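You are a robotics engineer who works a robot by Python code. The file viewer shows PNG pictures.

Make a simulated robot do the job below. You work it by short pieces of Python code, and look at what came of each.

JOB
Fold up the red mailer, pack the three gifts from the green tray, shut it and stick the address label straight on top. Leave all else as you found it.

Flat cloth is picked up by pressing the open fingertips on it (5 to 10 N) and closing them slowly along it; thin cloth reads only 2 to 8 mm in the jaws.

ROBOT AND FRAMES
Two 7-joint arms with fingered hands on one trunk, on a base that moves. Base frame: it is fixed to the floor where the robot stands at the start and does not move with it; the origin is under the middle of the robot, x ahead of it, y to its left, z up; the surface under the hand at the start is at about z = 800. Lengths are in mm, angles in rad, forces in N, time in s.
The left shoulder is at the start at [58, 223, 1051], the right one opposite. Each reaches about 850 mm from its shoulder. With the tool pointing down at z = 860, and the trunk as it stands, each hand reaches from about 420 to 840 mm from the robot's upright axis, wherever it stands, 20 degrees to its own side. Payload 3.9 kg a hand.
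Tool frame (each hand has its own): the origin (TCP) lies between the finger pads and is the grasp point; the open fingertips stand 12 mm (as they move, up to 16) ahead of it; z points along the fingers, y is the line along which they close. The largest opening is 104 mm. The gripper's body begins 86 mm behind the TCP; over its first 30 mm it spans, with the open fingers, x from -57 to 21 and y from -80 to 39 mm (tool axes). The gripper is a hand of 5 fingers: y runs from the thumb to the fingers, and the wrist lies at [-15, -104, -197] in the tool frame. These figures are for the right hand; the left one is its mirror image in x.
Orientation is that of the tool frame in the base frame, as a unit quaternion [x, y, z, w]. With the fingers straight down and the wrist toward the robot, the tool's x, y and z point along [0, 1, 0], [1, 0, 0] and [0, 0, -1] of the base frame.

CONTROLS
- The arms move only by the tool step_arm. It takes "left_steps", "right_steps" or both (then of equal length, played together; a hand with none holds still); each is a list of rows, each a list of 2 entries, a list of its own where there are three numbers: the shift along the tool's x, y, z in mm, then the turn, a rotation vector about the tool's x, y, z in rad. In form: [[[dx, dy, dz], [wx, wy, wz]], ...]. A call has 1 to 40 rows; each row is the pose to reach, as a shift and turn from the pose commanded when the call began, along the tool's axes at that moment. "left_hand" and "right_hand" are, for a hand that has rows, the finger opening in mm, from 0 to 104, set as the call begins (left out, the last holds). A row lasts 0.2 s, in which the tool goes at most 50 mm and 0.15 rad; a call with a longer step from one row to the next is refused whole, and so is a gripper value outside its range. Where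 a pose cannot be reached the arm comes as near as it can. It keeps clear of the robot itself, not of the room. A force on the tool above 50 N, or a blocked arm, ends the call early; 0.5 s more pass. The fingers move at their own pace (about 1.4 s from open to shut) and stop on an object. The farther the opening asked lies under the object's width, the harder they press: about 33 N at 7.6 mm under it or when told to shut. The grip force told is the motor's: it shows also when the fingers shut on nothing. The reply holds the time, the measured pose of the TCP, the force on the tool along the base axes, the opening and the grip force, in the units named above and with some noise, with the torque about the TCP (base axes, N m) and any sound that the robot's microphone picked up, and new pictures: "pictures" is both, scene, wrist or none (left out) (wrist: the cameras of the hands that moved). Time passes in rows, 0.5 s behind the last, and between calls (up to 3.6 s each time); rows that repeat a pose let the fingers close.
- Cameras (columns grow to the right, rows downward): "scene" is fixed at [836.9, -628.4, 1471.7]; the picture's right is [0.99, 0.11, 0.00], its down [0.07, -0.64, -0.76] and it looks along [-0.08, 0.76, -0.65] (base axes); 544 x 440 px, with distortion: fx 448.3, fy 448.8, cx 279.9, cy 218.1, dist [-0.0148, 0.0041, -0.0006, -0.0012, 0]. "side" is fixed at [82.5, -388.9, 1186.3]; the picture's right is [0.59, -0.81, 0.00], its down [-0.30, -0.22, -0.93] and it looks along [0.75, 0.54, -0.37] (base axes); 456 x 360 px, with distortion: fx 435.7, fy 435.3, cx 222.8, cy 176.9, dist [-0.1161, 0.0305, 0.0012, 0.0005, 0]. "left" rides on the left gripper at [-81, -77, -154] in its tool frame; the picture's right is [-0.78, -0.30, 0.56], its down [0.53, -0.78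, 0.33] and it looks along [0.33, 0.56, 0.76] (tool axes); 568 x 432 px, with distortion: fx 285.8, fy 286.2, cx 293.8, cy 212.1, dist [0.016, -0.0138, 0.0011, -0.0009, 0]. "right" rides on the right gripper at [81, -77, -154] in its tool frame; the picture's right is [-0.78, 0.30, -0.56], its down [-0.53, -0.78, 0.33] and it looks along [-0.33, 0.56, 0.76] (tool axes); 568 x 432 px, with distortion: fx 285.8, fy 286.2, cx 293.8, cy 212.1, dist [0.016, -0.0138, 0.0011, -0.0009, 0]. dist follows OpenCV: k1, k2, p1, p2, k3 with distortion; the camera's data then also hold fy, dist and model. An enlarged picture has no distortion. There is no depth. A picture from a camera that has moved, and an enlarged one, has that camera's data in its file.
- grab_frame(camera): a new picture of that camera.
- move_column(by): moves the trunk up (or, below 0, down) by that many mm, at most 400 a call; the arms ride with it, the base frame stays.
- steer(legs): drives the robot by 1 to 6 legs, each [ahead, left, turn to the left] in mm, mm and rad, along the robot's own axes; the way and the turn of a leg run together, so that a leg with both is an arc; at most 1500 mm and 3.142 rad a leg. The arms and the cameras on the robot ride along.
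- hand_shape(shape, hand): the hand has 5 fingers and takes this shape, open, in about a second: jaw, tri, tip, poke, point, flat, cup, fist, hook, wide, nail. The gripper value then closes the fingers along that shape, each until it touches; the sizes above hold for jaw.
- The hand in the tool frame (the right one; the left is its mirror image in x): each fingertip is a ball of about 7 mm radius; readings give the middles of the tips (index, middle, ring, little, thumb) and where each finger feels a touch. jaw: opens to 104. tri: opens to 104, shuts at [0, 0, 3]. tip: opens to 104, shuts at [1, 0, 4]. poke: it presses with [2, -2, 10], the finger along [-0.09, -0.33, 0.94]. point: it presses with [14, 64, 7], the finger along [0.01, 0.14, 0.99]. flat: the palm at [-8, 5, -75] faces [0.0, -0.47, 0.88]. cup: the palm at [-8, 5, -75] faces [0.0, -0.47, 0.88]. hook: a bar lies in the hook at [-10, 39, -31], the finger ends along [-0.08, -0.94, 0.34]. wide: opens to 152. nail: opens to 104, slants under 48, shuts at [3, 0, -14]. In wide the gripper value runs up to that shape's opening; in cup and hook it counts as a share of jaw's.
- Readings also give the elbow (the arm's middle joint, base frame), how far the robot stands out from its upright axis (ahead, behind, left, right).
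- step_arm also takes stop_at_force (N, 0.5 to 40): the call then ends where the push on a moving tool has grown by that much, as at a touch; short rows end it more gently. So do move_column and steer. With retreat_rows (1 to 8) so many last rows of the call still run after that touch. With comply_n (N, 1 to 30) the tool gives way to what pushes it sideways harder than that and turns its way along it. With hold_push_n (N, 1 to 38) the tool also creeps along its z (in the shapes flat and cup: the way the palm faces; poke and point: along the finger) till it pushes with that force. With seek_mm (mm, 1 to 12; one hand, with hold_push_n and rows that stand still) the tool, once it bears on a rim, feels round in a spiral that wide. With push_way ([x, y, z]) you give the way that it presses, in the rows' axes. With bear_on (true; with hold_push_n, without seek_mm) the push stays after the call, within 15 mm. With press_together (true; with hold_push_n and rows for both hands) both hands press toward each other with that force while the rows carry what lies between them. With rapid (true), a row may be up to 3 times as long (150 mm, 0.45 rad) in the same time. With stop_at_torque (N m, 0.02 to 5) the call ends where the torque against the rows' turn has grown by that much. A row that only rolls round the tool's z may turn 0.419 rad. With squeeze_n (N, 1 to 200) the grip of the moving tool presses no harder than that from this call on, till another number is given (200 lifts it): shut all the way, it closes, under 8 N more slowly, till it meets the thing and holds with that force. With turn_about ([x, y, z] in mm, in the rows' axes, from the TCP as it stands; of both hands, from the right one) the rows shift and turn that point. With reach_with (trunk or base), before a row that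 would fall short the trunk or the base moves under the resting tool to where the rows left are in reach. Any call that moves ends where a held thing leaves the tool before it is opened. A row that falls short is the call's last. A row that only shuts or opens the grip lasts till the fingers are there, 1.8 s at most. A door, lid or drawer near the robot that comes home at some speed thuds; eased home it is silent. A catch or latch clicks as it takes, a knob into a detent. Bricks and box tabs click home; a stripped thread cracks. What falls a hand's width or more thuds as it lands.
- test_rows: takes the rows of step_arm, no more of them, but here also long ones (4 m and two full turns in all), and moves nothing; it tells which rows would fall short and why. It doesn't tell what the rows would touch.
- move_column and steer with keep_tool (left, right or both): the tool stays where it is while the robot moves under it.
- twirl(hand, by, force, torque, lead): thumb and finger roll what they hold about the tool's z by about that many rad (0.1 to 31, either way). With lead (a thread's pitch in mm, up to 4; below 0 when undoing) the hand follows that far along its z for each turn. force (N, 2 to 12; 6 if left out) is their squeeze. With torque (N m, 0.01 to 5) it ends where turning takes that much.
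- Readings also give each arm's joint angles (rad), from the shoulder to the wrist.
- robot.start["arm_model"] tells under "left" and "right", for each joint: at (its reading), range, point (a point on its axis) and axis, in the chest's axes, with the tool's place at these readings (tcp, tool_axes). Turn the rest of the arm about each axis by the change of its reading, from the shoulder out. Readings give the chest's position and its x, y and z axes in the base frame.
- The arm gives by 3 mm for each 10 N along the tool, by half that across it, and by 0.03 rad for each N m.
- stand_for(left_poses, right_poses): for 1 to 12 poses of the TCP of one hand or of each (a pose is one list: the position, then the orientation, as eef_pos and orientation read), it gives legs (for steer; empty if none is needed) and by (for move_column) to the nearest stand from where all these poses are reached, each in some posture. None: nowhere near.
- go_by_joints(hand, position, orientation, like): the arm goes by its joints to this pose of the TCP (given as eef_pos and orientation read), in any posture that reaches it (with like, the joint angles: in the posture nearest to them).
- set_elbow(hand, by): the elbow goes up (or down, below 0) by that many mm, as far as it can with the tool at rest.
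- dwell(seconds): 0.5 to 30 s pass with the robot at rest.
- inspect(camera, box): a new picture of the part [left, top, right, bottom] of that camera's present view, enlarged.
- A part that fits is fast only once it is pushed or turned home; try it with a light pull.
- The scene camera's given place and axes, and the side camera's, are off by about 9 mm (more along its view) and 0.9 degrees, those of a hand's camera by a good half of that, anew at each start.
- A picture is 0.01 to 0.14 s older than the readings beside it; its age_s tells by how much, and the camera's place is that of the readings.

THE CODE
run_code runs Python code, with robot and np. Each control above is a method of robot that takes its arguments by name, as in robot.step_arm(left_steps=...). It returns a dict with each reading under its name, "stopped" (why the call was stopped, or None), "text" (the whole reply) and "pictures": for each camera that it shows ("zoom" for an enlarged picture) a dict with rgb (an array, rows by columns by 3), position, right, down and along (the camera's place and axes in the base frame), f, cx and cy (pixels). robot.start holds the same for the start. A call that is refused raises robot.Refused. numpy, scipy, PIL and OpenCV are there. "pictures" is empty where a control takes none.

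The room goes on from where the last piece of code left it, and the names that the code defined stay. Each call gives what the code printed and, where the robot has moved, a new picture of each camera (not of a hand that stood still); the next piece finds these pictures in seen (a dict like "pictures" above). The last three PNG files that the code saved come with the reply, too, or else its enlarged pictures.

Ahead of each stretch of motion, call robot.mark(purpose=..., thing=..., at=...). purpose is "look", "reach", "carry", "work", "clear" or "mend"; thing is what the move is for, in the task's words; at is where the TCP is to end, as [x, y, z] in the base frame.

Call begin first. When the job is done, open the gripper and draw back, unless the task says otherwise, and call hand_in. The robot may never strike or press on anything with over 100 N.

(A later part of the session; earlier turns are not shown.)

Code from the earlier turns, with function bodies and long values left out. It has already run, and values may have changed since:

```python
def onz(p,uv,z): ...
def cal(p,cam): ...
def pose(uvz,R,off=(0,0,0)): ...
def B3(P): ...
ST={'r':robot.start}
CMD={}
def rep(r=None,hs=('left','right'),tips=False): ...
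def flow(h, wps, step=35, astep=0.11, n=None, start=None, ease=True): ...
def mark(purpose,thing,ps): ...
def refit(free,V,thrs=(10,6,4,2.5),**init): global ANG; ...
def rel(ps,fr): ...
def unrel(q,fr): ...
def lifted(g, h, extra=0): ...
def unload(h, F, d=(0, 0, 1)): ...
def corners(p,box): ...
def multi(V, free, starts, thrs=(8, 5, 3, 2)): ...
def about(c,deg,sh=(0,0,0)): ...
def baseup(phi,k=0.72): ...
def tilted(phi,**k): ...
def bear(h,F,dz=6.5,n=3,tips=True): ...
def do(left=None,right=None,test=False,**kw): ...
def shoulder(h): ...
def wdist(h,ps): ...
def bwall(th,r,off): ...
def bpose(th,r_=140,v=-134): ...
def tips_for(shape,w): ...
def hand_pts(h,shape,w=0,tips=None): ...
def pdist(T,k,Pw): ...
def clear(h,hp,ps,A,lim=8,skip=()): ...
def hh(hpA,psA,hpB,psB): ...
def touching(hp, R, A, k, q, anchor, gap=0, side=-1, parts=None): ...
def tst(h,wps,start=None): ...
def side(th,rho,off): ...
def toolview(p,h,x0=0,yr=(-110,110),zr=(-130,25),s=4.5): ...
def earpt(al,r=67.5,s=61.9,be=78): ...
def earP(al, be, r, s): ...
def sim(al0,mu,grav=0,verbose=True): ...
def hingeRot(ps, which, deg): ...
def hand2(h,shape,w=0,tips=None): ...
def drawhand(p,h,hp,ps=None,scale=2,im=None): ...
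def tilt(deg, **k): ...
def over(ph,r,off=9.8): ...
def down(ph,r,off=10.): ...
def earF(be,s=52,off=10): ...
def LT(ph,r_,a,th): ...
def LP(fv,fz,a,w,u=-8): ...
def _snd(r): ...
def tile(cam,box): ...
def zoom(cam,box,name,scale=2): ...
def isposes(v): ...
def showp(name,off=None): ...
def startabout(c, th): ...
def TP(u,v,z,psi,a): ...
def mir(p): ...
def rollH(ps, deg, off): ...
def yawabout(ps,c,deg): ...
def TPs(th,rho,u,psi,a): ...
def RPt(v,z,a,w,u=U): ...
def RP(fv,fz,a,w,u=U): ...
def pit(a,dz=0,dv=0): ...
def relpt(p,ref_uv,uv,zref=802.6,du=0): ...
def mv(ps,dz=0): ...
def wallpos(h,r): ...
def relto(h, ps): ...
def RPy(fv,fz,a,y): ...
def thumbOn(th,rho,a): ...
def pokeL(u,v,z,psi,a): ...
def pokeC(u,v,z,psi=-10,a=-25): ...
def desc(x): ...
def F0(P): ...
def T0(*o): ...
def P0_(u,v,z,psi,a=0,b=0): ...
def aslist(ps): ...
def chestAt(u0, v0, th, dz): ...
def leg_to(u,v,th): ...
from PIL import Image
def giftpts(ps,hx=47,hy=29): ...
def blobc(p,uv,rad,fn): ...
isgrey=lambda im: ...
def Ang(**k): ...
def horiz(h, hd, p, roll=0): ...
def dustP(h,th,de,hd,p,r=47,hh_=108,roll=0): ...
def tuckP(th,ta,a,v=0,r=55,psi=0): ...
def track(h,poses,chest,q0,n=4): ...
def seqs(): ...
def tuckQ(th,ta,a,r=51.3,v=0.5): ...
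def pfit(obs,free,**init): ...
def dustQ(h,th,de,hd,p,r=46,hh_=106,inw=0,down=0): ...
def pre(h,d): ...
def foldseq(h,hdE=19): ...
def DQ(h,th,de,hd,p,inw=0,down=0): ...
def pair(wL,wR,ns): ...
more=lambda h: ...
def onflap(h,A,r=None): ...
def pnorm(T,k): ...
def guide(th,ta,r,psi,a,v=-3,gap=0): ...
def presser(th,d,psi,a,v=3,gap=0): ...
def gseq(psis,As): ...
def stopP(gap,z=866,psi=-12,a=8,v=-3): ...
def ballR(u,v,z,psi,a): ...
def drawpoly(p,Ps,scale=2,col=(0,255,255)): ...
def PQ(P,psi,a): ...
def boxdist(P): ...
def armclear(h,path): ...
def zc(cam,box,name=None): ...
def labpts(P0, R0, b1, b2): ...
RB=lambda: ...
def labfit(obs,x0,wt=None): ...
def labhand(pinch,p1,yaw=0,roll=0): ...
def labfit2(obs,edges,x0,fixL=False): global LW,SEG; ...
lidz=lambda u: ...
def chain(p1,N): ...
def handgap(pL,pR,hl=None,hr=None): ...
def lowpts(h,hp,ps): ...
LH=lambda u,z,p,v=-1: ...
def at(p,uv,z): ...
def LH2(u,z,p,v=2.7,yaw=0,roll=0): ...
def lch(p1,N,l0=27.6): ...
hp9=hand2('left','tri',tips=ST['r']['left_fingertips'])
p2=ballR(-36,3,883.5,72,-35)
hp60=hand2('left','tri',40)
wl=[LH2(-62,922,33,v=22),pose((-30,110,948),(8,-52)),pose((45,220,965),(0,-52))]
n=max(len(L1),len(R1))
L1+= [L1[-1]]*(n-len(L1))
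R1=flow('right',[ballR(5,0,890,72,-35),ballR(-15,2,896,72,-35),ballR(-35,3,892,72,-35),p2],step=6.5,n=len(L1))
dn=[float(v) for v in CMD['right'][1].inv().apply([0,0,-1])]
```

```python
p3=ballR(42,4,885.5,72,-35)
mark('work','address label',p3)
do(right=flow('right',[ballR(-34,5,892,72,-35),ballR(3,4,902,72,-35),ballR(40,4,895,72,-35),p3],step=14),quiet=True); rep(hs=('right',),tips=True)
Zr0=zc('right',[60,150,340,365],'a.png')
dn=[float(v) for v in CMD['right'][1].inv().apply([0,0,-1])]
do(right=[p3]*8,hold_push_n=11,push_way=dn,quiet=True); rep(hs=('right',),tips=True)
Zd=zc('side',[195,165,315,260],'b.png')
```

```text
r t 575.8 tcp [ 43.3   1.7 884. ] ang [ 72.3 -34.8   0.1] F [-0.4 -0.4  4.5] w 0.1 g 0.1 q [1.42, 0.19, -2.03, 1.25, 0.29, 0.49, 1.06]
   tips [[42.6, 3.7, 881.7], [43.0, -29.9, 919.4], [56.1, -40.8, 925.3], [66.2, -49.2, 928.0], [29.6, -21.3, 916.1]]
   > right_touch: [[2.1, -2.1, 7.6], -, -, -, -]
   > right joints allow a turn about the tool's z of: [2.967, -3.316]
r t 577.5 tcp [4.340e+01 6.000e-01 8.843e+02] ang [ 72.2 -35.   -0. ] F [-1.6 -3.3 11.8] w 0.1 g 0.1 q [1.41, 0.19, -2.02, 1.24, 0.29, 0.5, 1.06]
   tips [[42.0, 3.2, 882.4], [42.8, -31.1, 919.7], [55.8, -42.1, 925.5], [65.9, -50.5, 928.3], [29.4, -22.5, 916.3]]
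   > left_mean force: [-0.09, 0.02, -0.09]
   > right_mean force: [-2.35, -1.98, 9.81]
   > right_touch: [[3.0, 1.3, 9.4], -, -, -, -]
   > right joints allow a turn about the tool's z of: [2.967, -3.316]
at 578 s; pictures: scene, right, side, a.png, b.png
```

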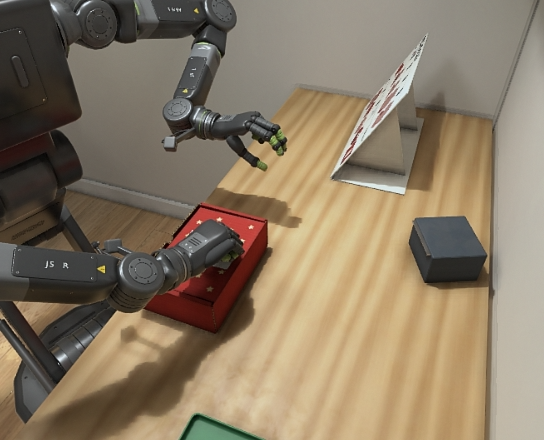

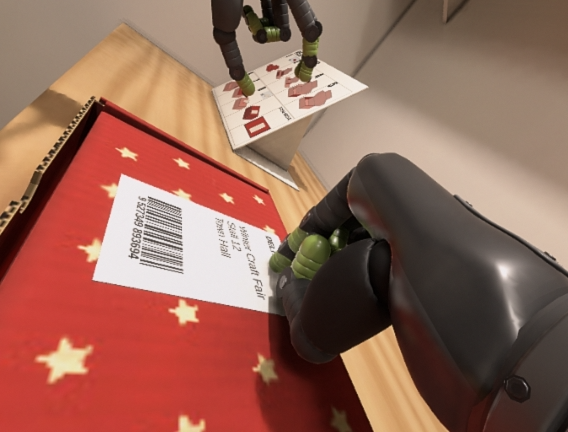

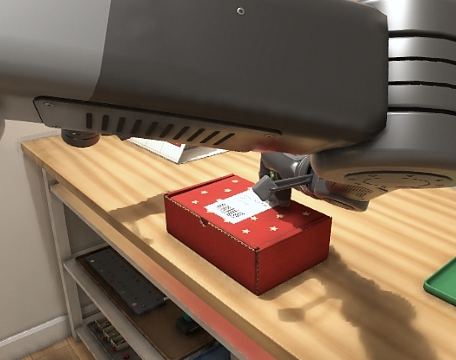

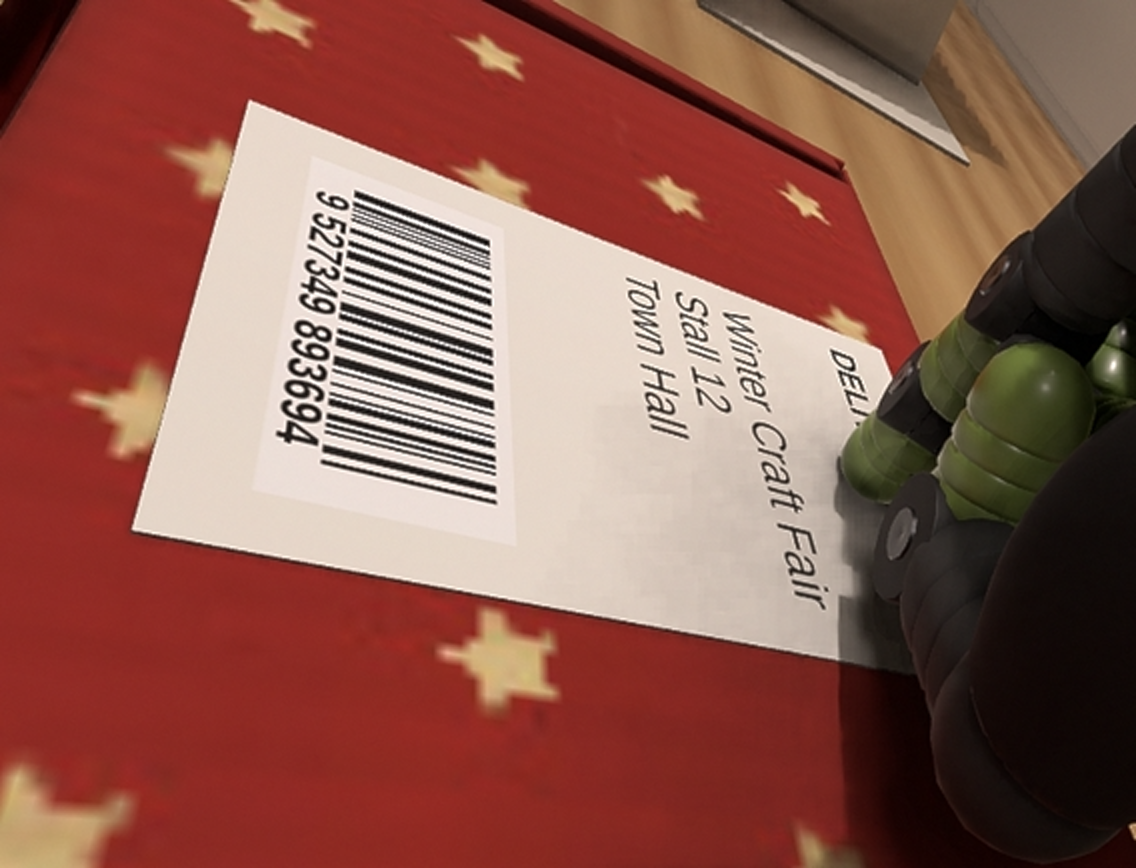

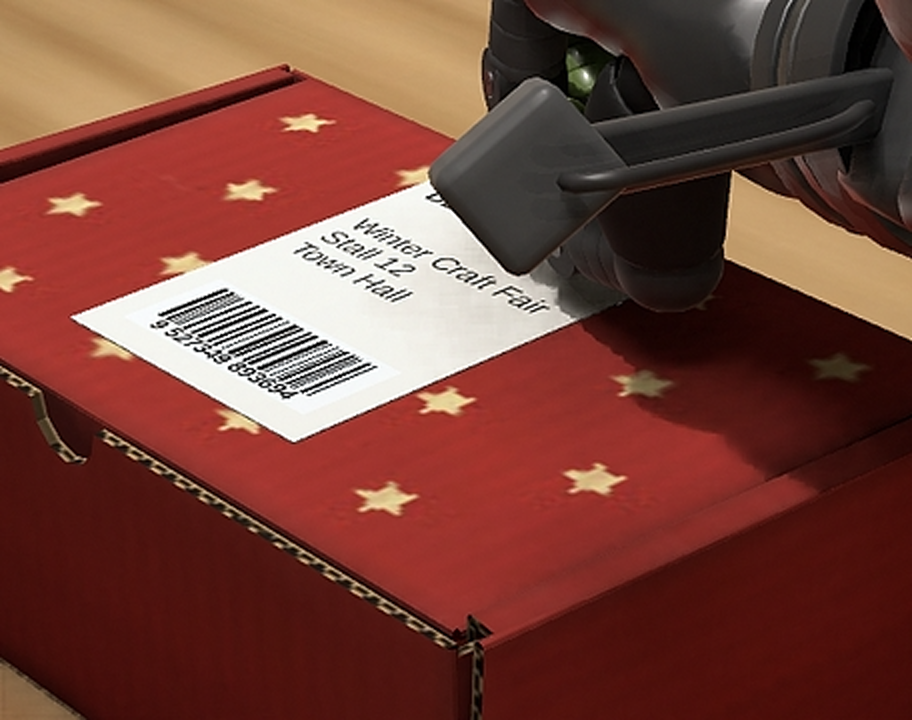

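```python
wr=[ballR(42,2,900,72,-35),ballR(38,-70,965,66,-35),ballR(20,-230,1020,52,-38)]
Rr_=flow('right',wr,step=35,astep=.08)
print([round(wdist('right',p)) for p in Rr_])
mark('clear','red mailer',wr[-1])
do(right=Rr_,quiet=True)
r=robot.hand_shape(shape='jaw',hand='right'); ST['r']=r; rep(tips=True)
Zs=zc('scene',[120,190,300,340],'a.png'); Zd=zc('side',[150,160,345,305],'b.png'); Zr=zc('right',[0,100,330,360],'c.png')
```

```text
[531, 514, 501, 491, 480, 470, 462, 456, 452, 451, 451]
l t 581.2 tcp [ 45.7 219.3 964.2] ang [  0.  -52.1  -0.5] F [ 0.2 -0.6  0.5] w 48.3 g 0.1 q [0.04, 1.4, -0.9, 2.4, -0.86, -1.42, 1.97]
   tips [[68.9, 210.4, 986.3], [68.4, 227.2, 986.8], [-1.8, 245.2, 992.3], [-7.3, 256.4, 996.2], [27.9, 218.7, 937.6]]
r t 581.2 tcp [  20.  -232.2 1017.4] ang [ 52.2 -37.9   0. ] F [-0.4  0.8 -0.5] w 93.2 g 0.1 q [1.73, 0.84, -2.07, 1.68, 0.3, 0.44, 1.18]
   tips [[44.6, -191.1, 1050.4], [56.5, -203.0, 1046.6], [67.5, -216.3, 1047.4], [70.9, -237.8, 1056.5], [-6.6, -266.6, 981.1]]
at 583 s; pictures: scene, right, side, a.png, b.png, c.png
```

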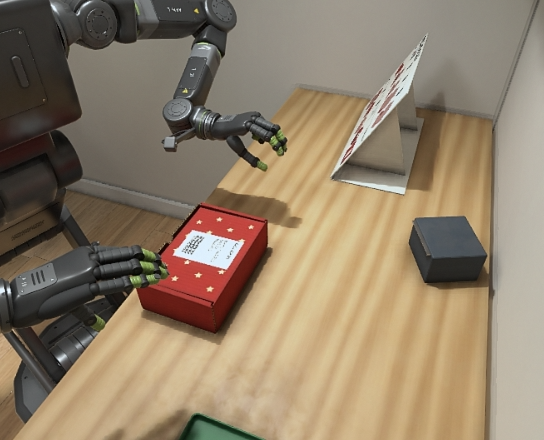

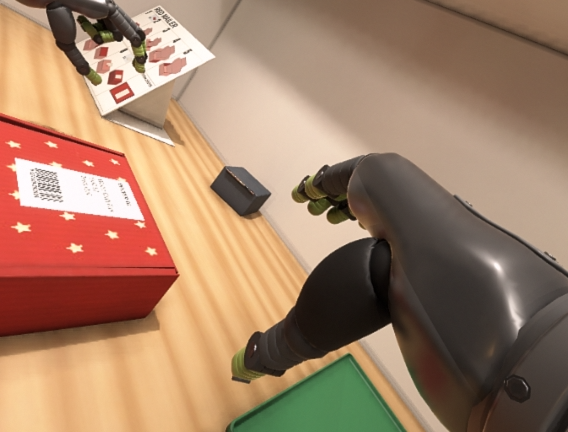

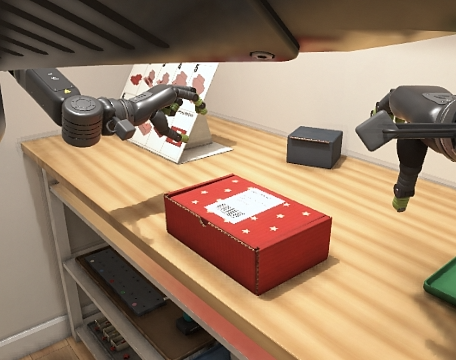

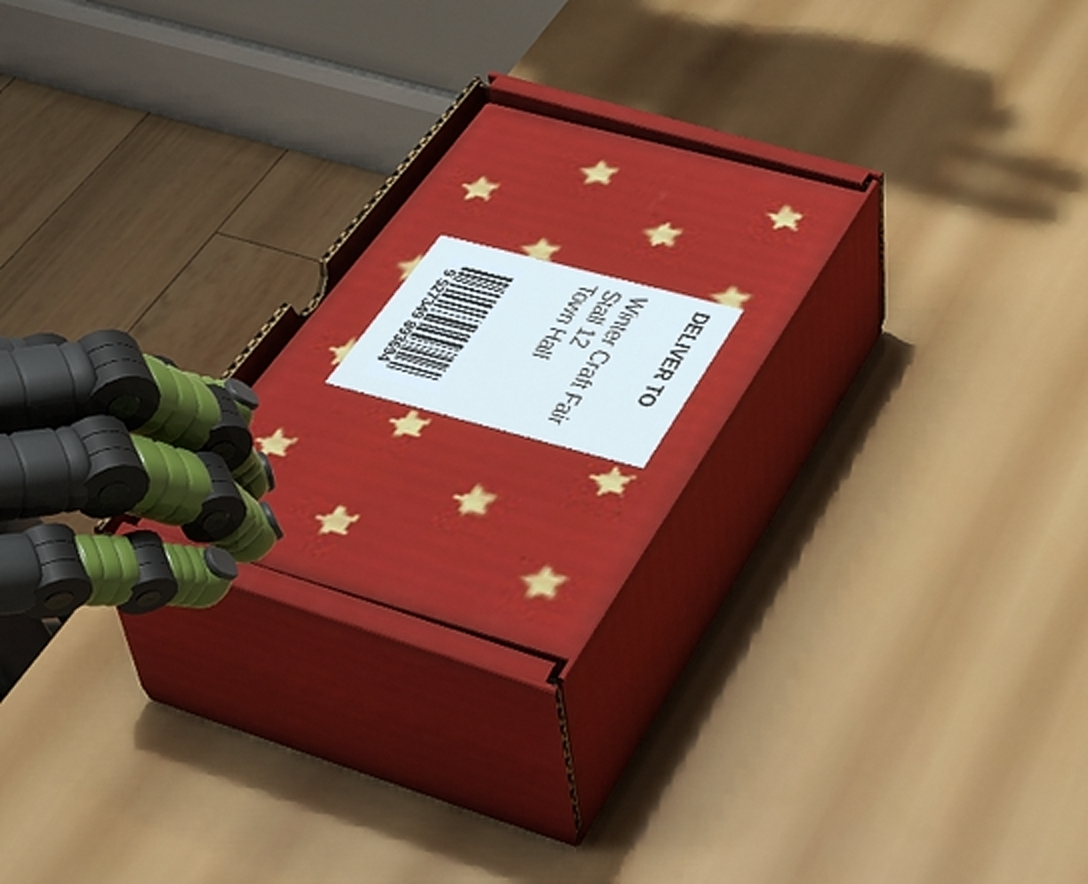

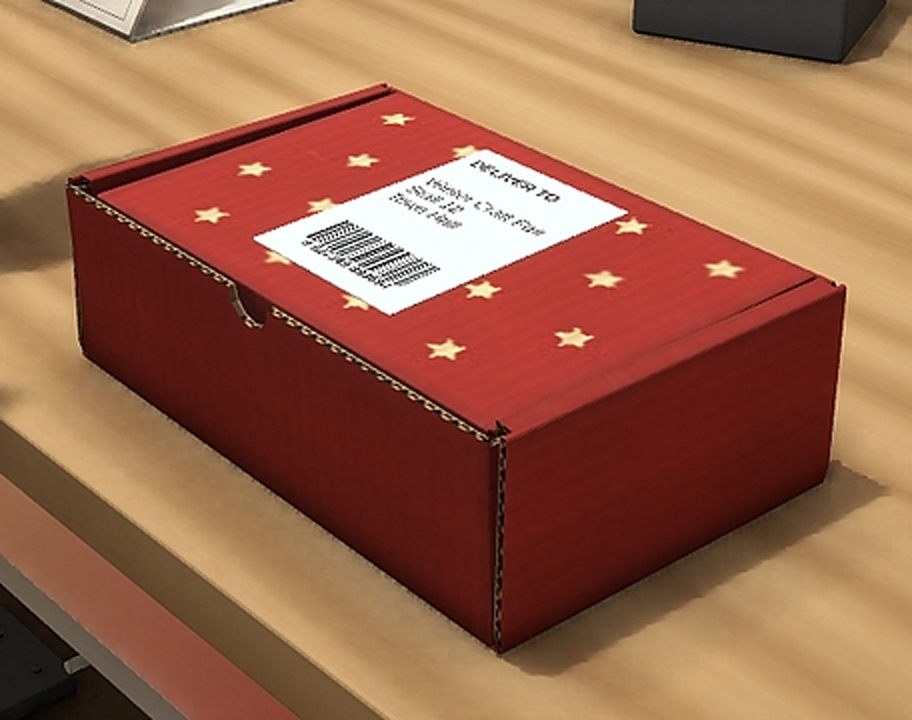

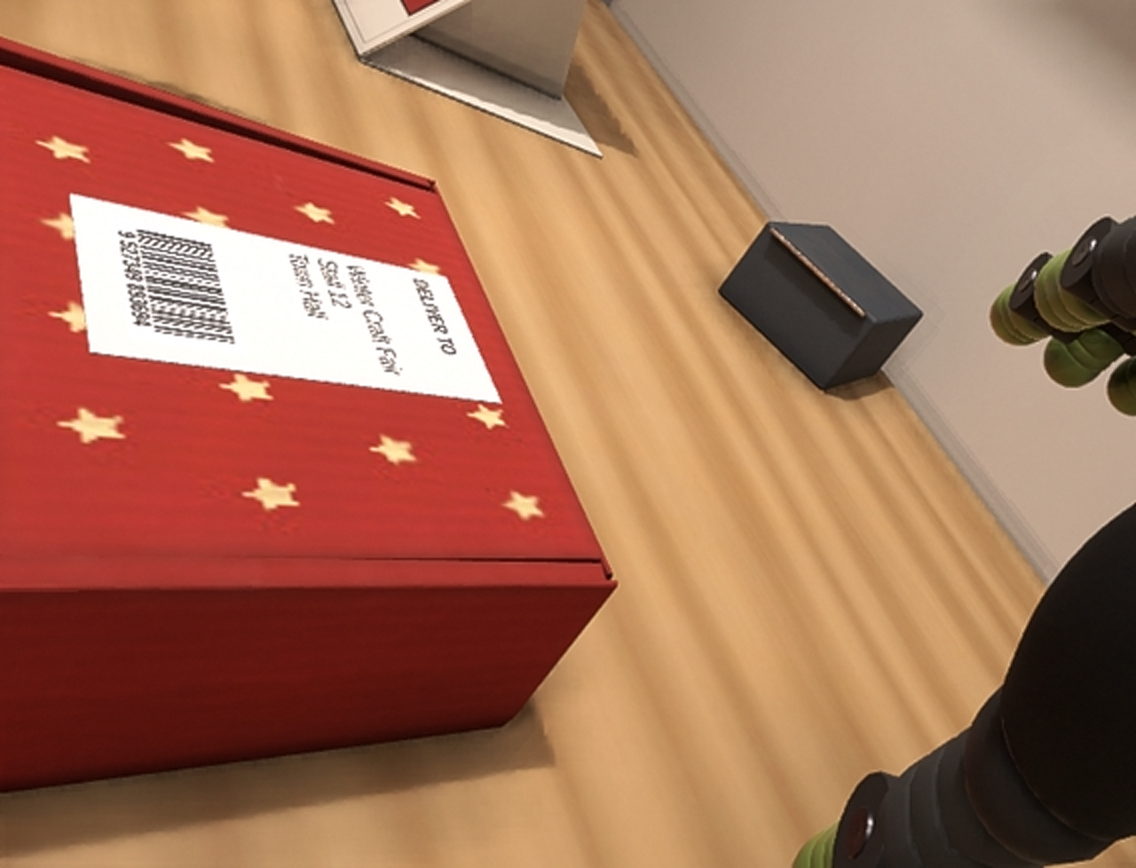

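```python
a=lambda P,Q: np.degrees(np.arctan2((Q-P)[1],(Q-P)[0]))
for nm,p,c,bk in (('scene',Zs,[(326,382),(644,467),(744,309),(441,236)],[(565,664),(876,184)]),('side',Zd,[(390,315),(628,211),(483,150),(253,237)],[(820,276),(396,90)])):
    P=[at(p,v,z) for v,z in zip(c,(874,877.4,877.4,874))]; Bk=[at(p,v,877.4) for v in bk]
    print(nm,np.round([q[:2] for q in P],1).tolist(),'long edges',round(a(P[0],P[1]),1),round(a(P[3],P[2]),1),'lid back edge',round(a(Bk[0],Bk[1])-90,1),'centre',np.round(np.mean(P,0)[:2],1),'lid centre',np.round(np.mean(Bk,0)[:2]-[75.5,0],1))
now=robot.grab_frame(camera='scene')['pictures']['scene']['rgb']; now2=robot.grab_frame(camera='side')['pictures']['side']['rgb']
Image.fromarray(np.hstack([robot.start['pictures']['scene']['rgb'],now])).save('a.png')
Image.fromarray(np.hstack([robot.start['pictures']['side']['rgb'],now2])).save('b.png')
zoom('right',[60,0,220,122],'c.png')
```

```text
scene [[-54.7, -34.1], [58.9, -33.0], [58.1, 42.9], [-55.2, 41.1]] long edges 0.6 0.9 lid back edge -0.7 centre [1.8 4.2] lid centre [-2.2  3.3]
side [[-54.7, -34.2], [60.2, -32.0], [57.4, 43.4], [-54.7, 42.8]] long edges 1.1 0.3 lid back edge 0.0 centre [2.1 5. ] lid centre [-3.   2.2]
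at 586 s; pictures: a.png, b.png, c.png
```

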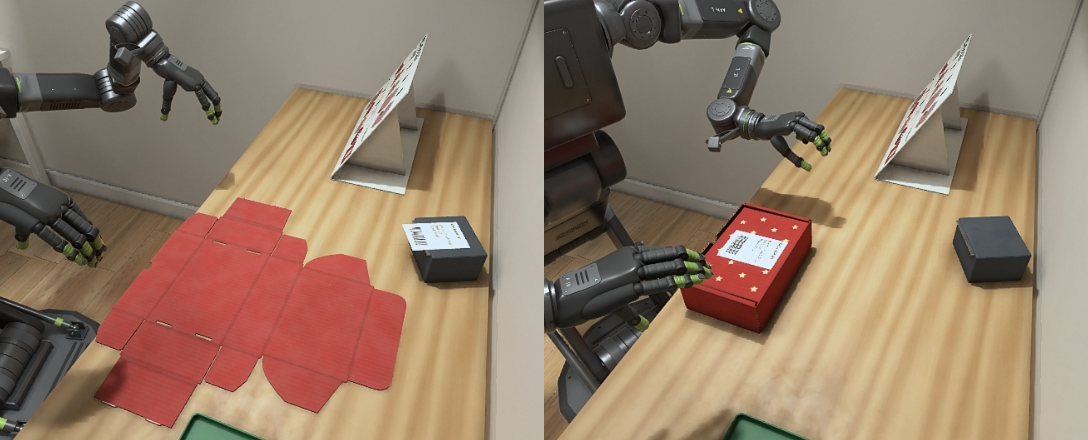

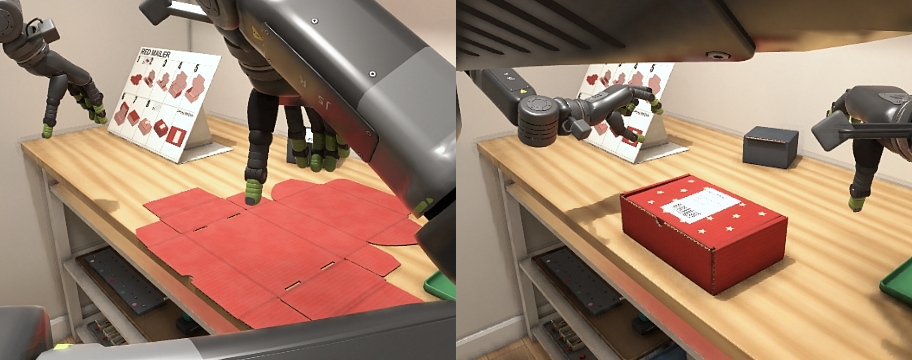

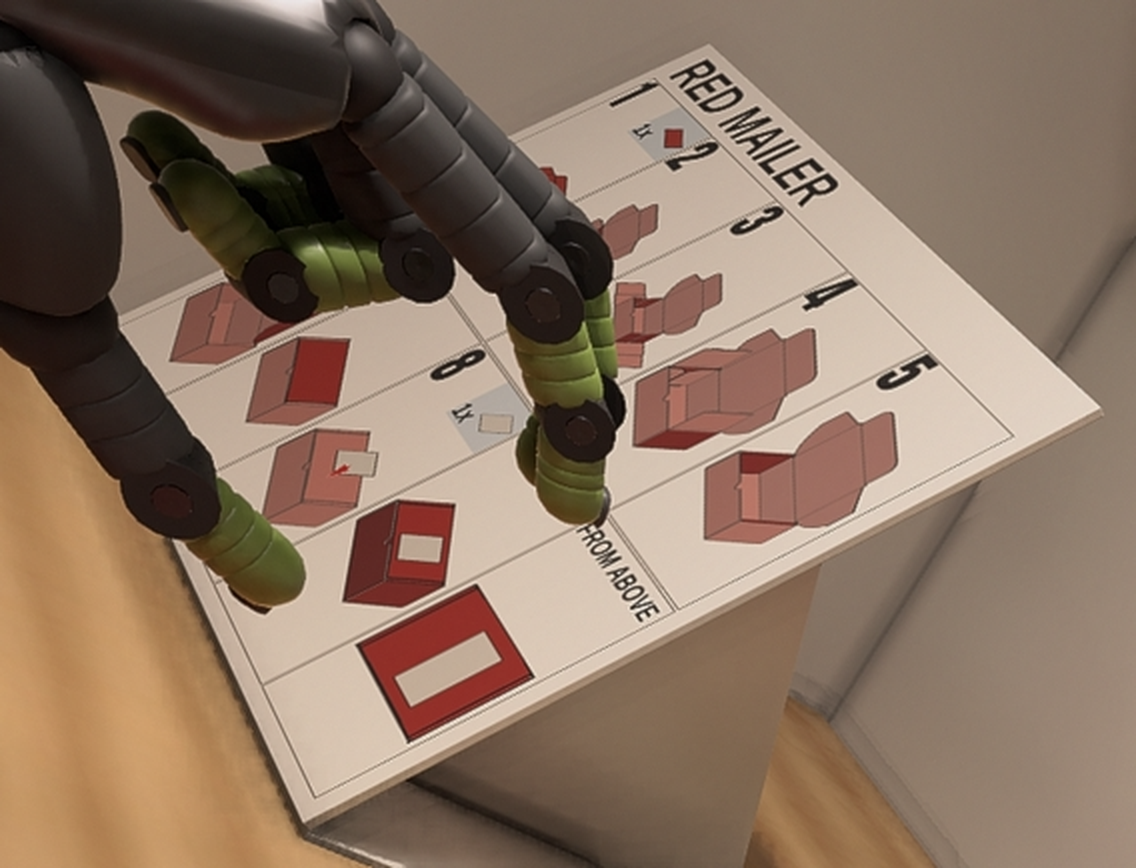

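Request:
hand_in()

```text
Handed in.
```

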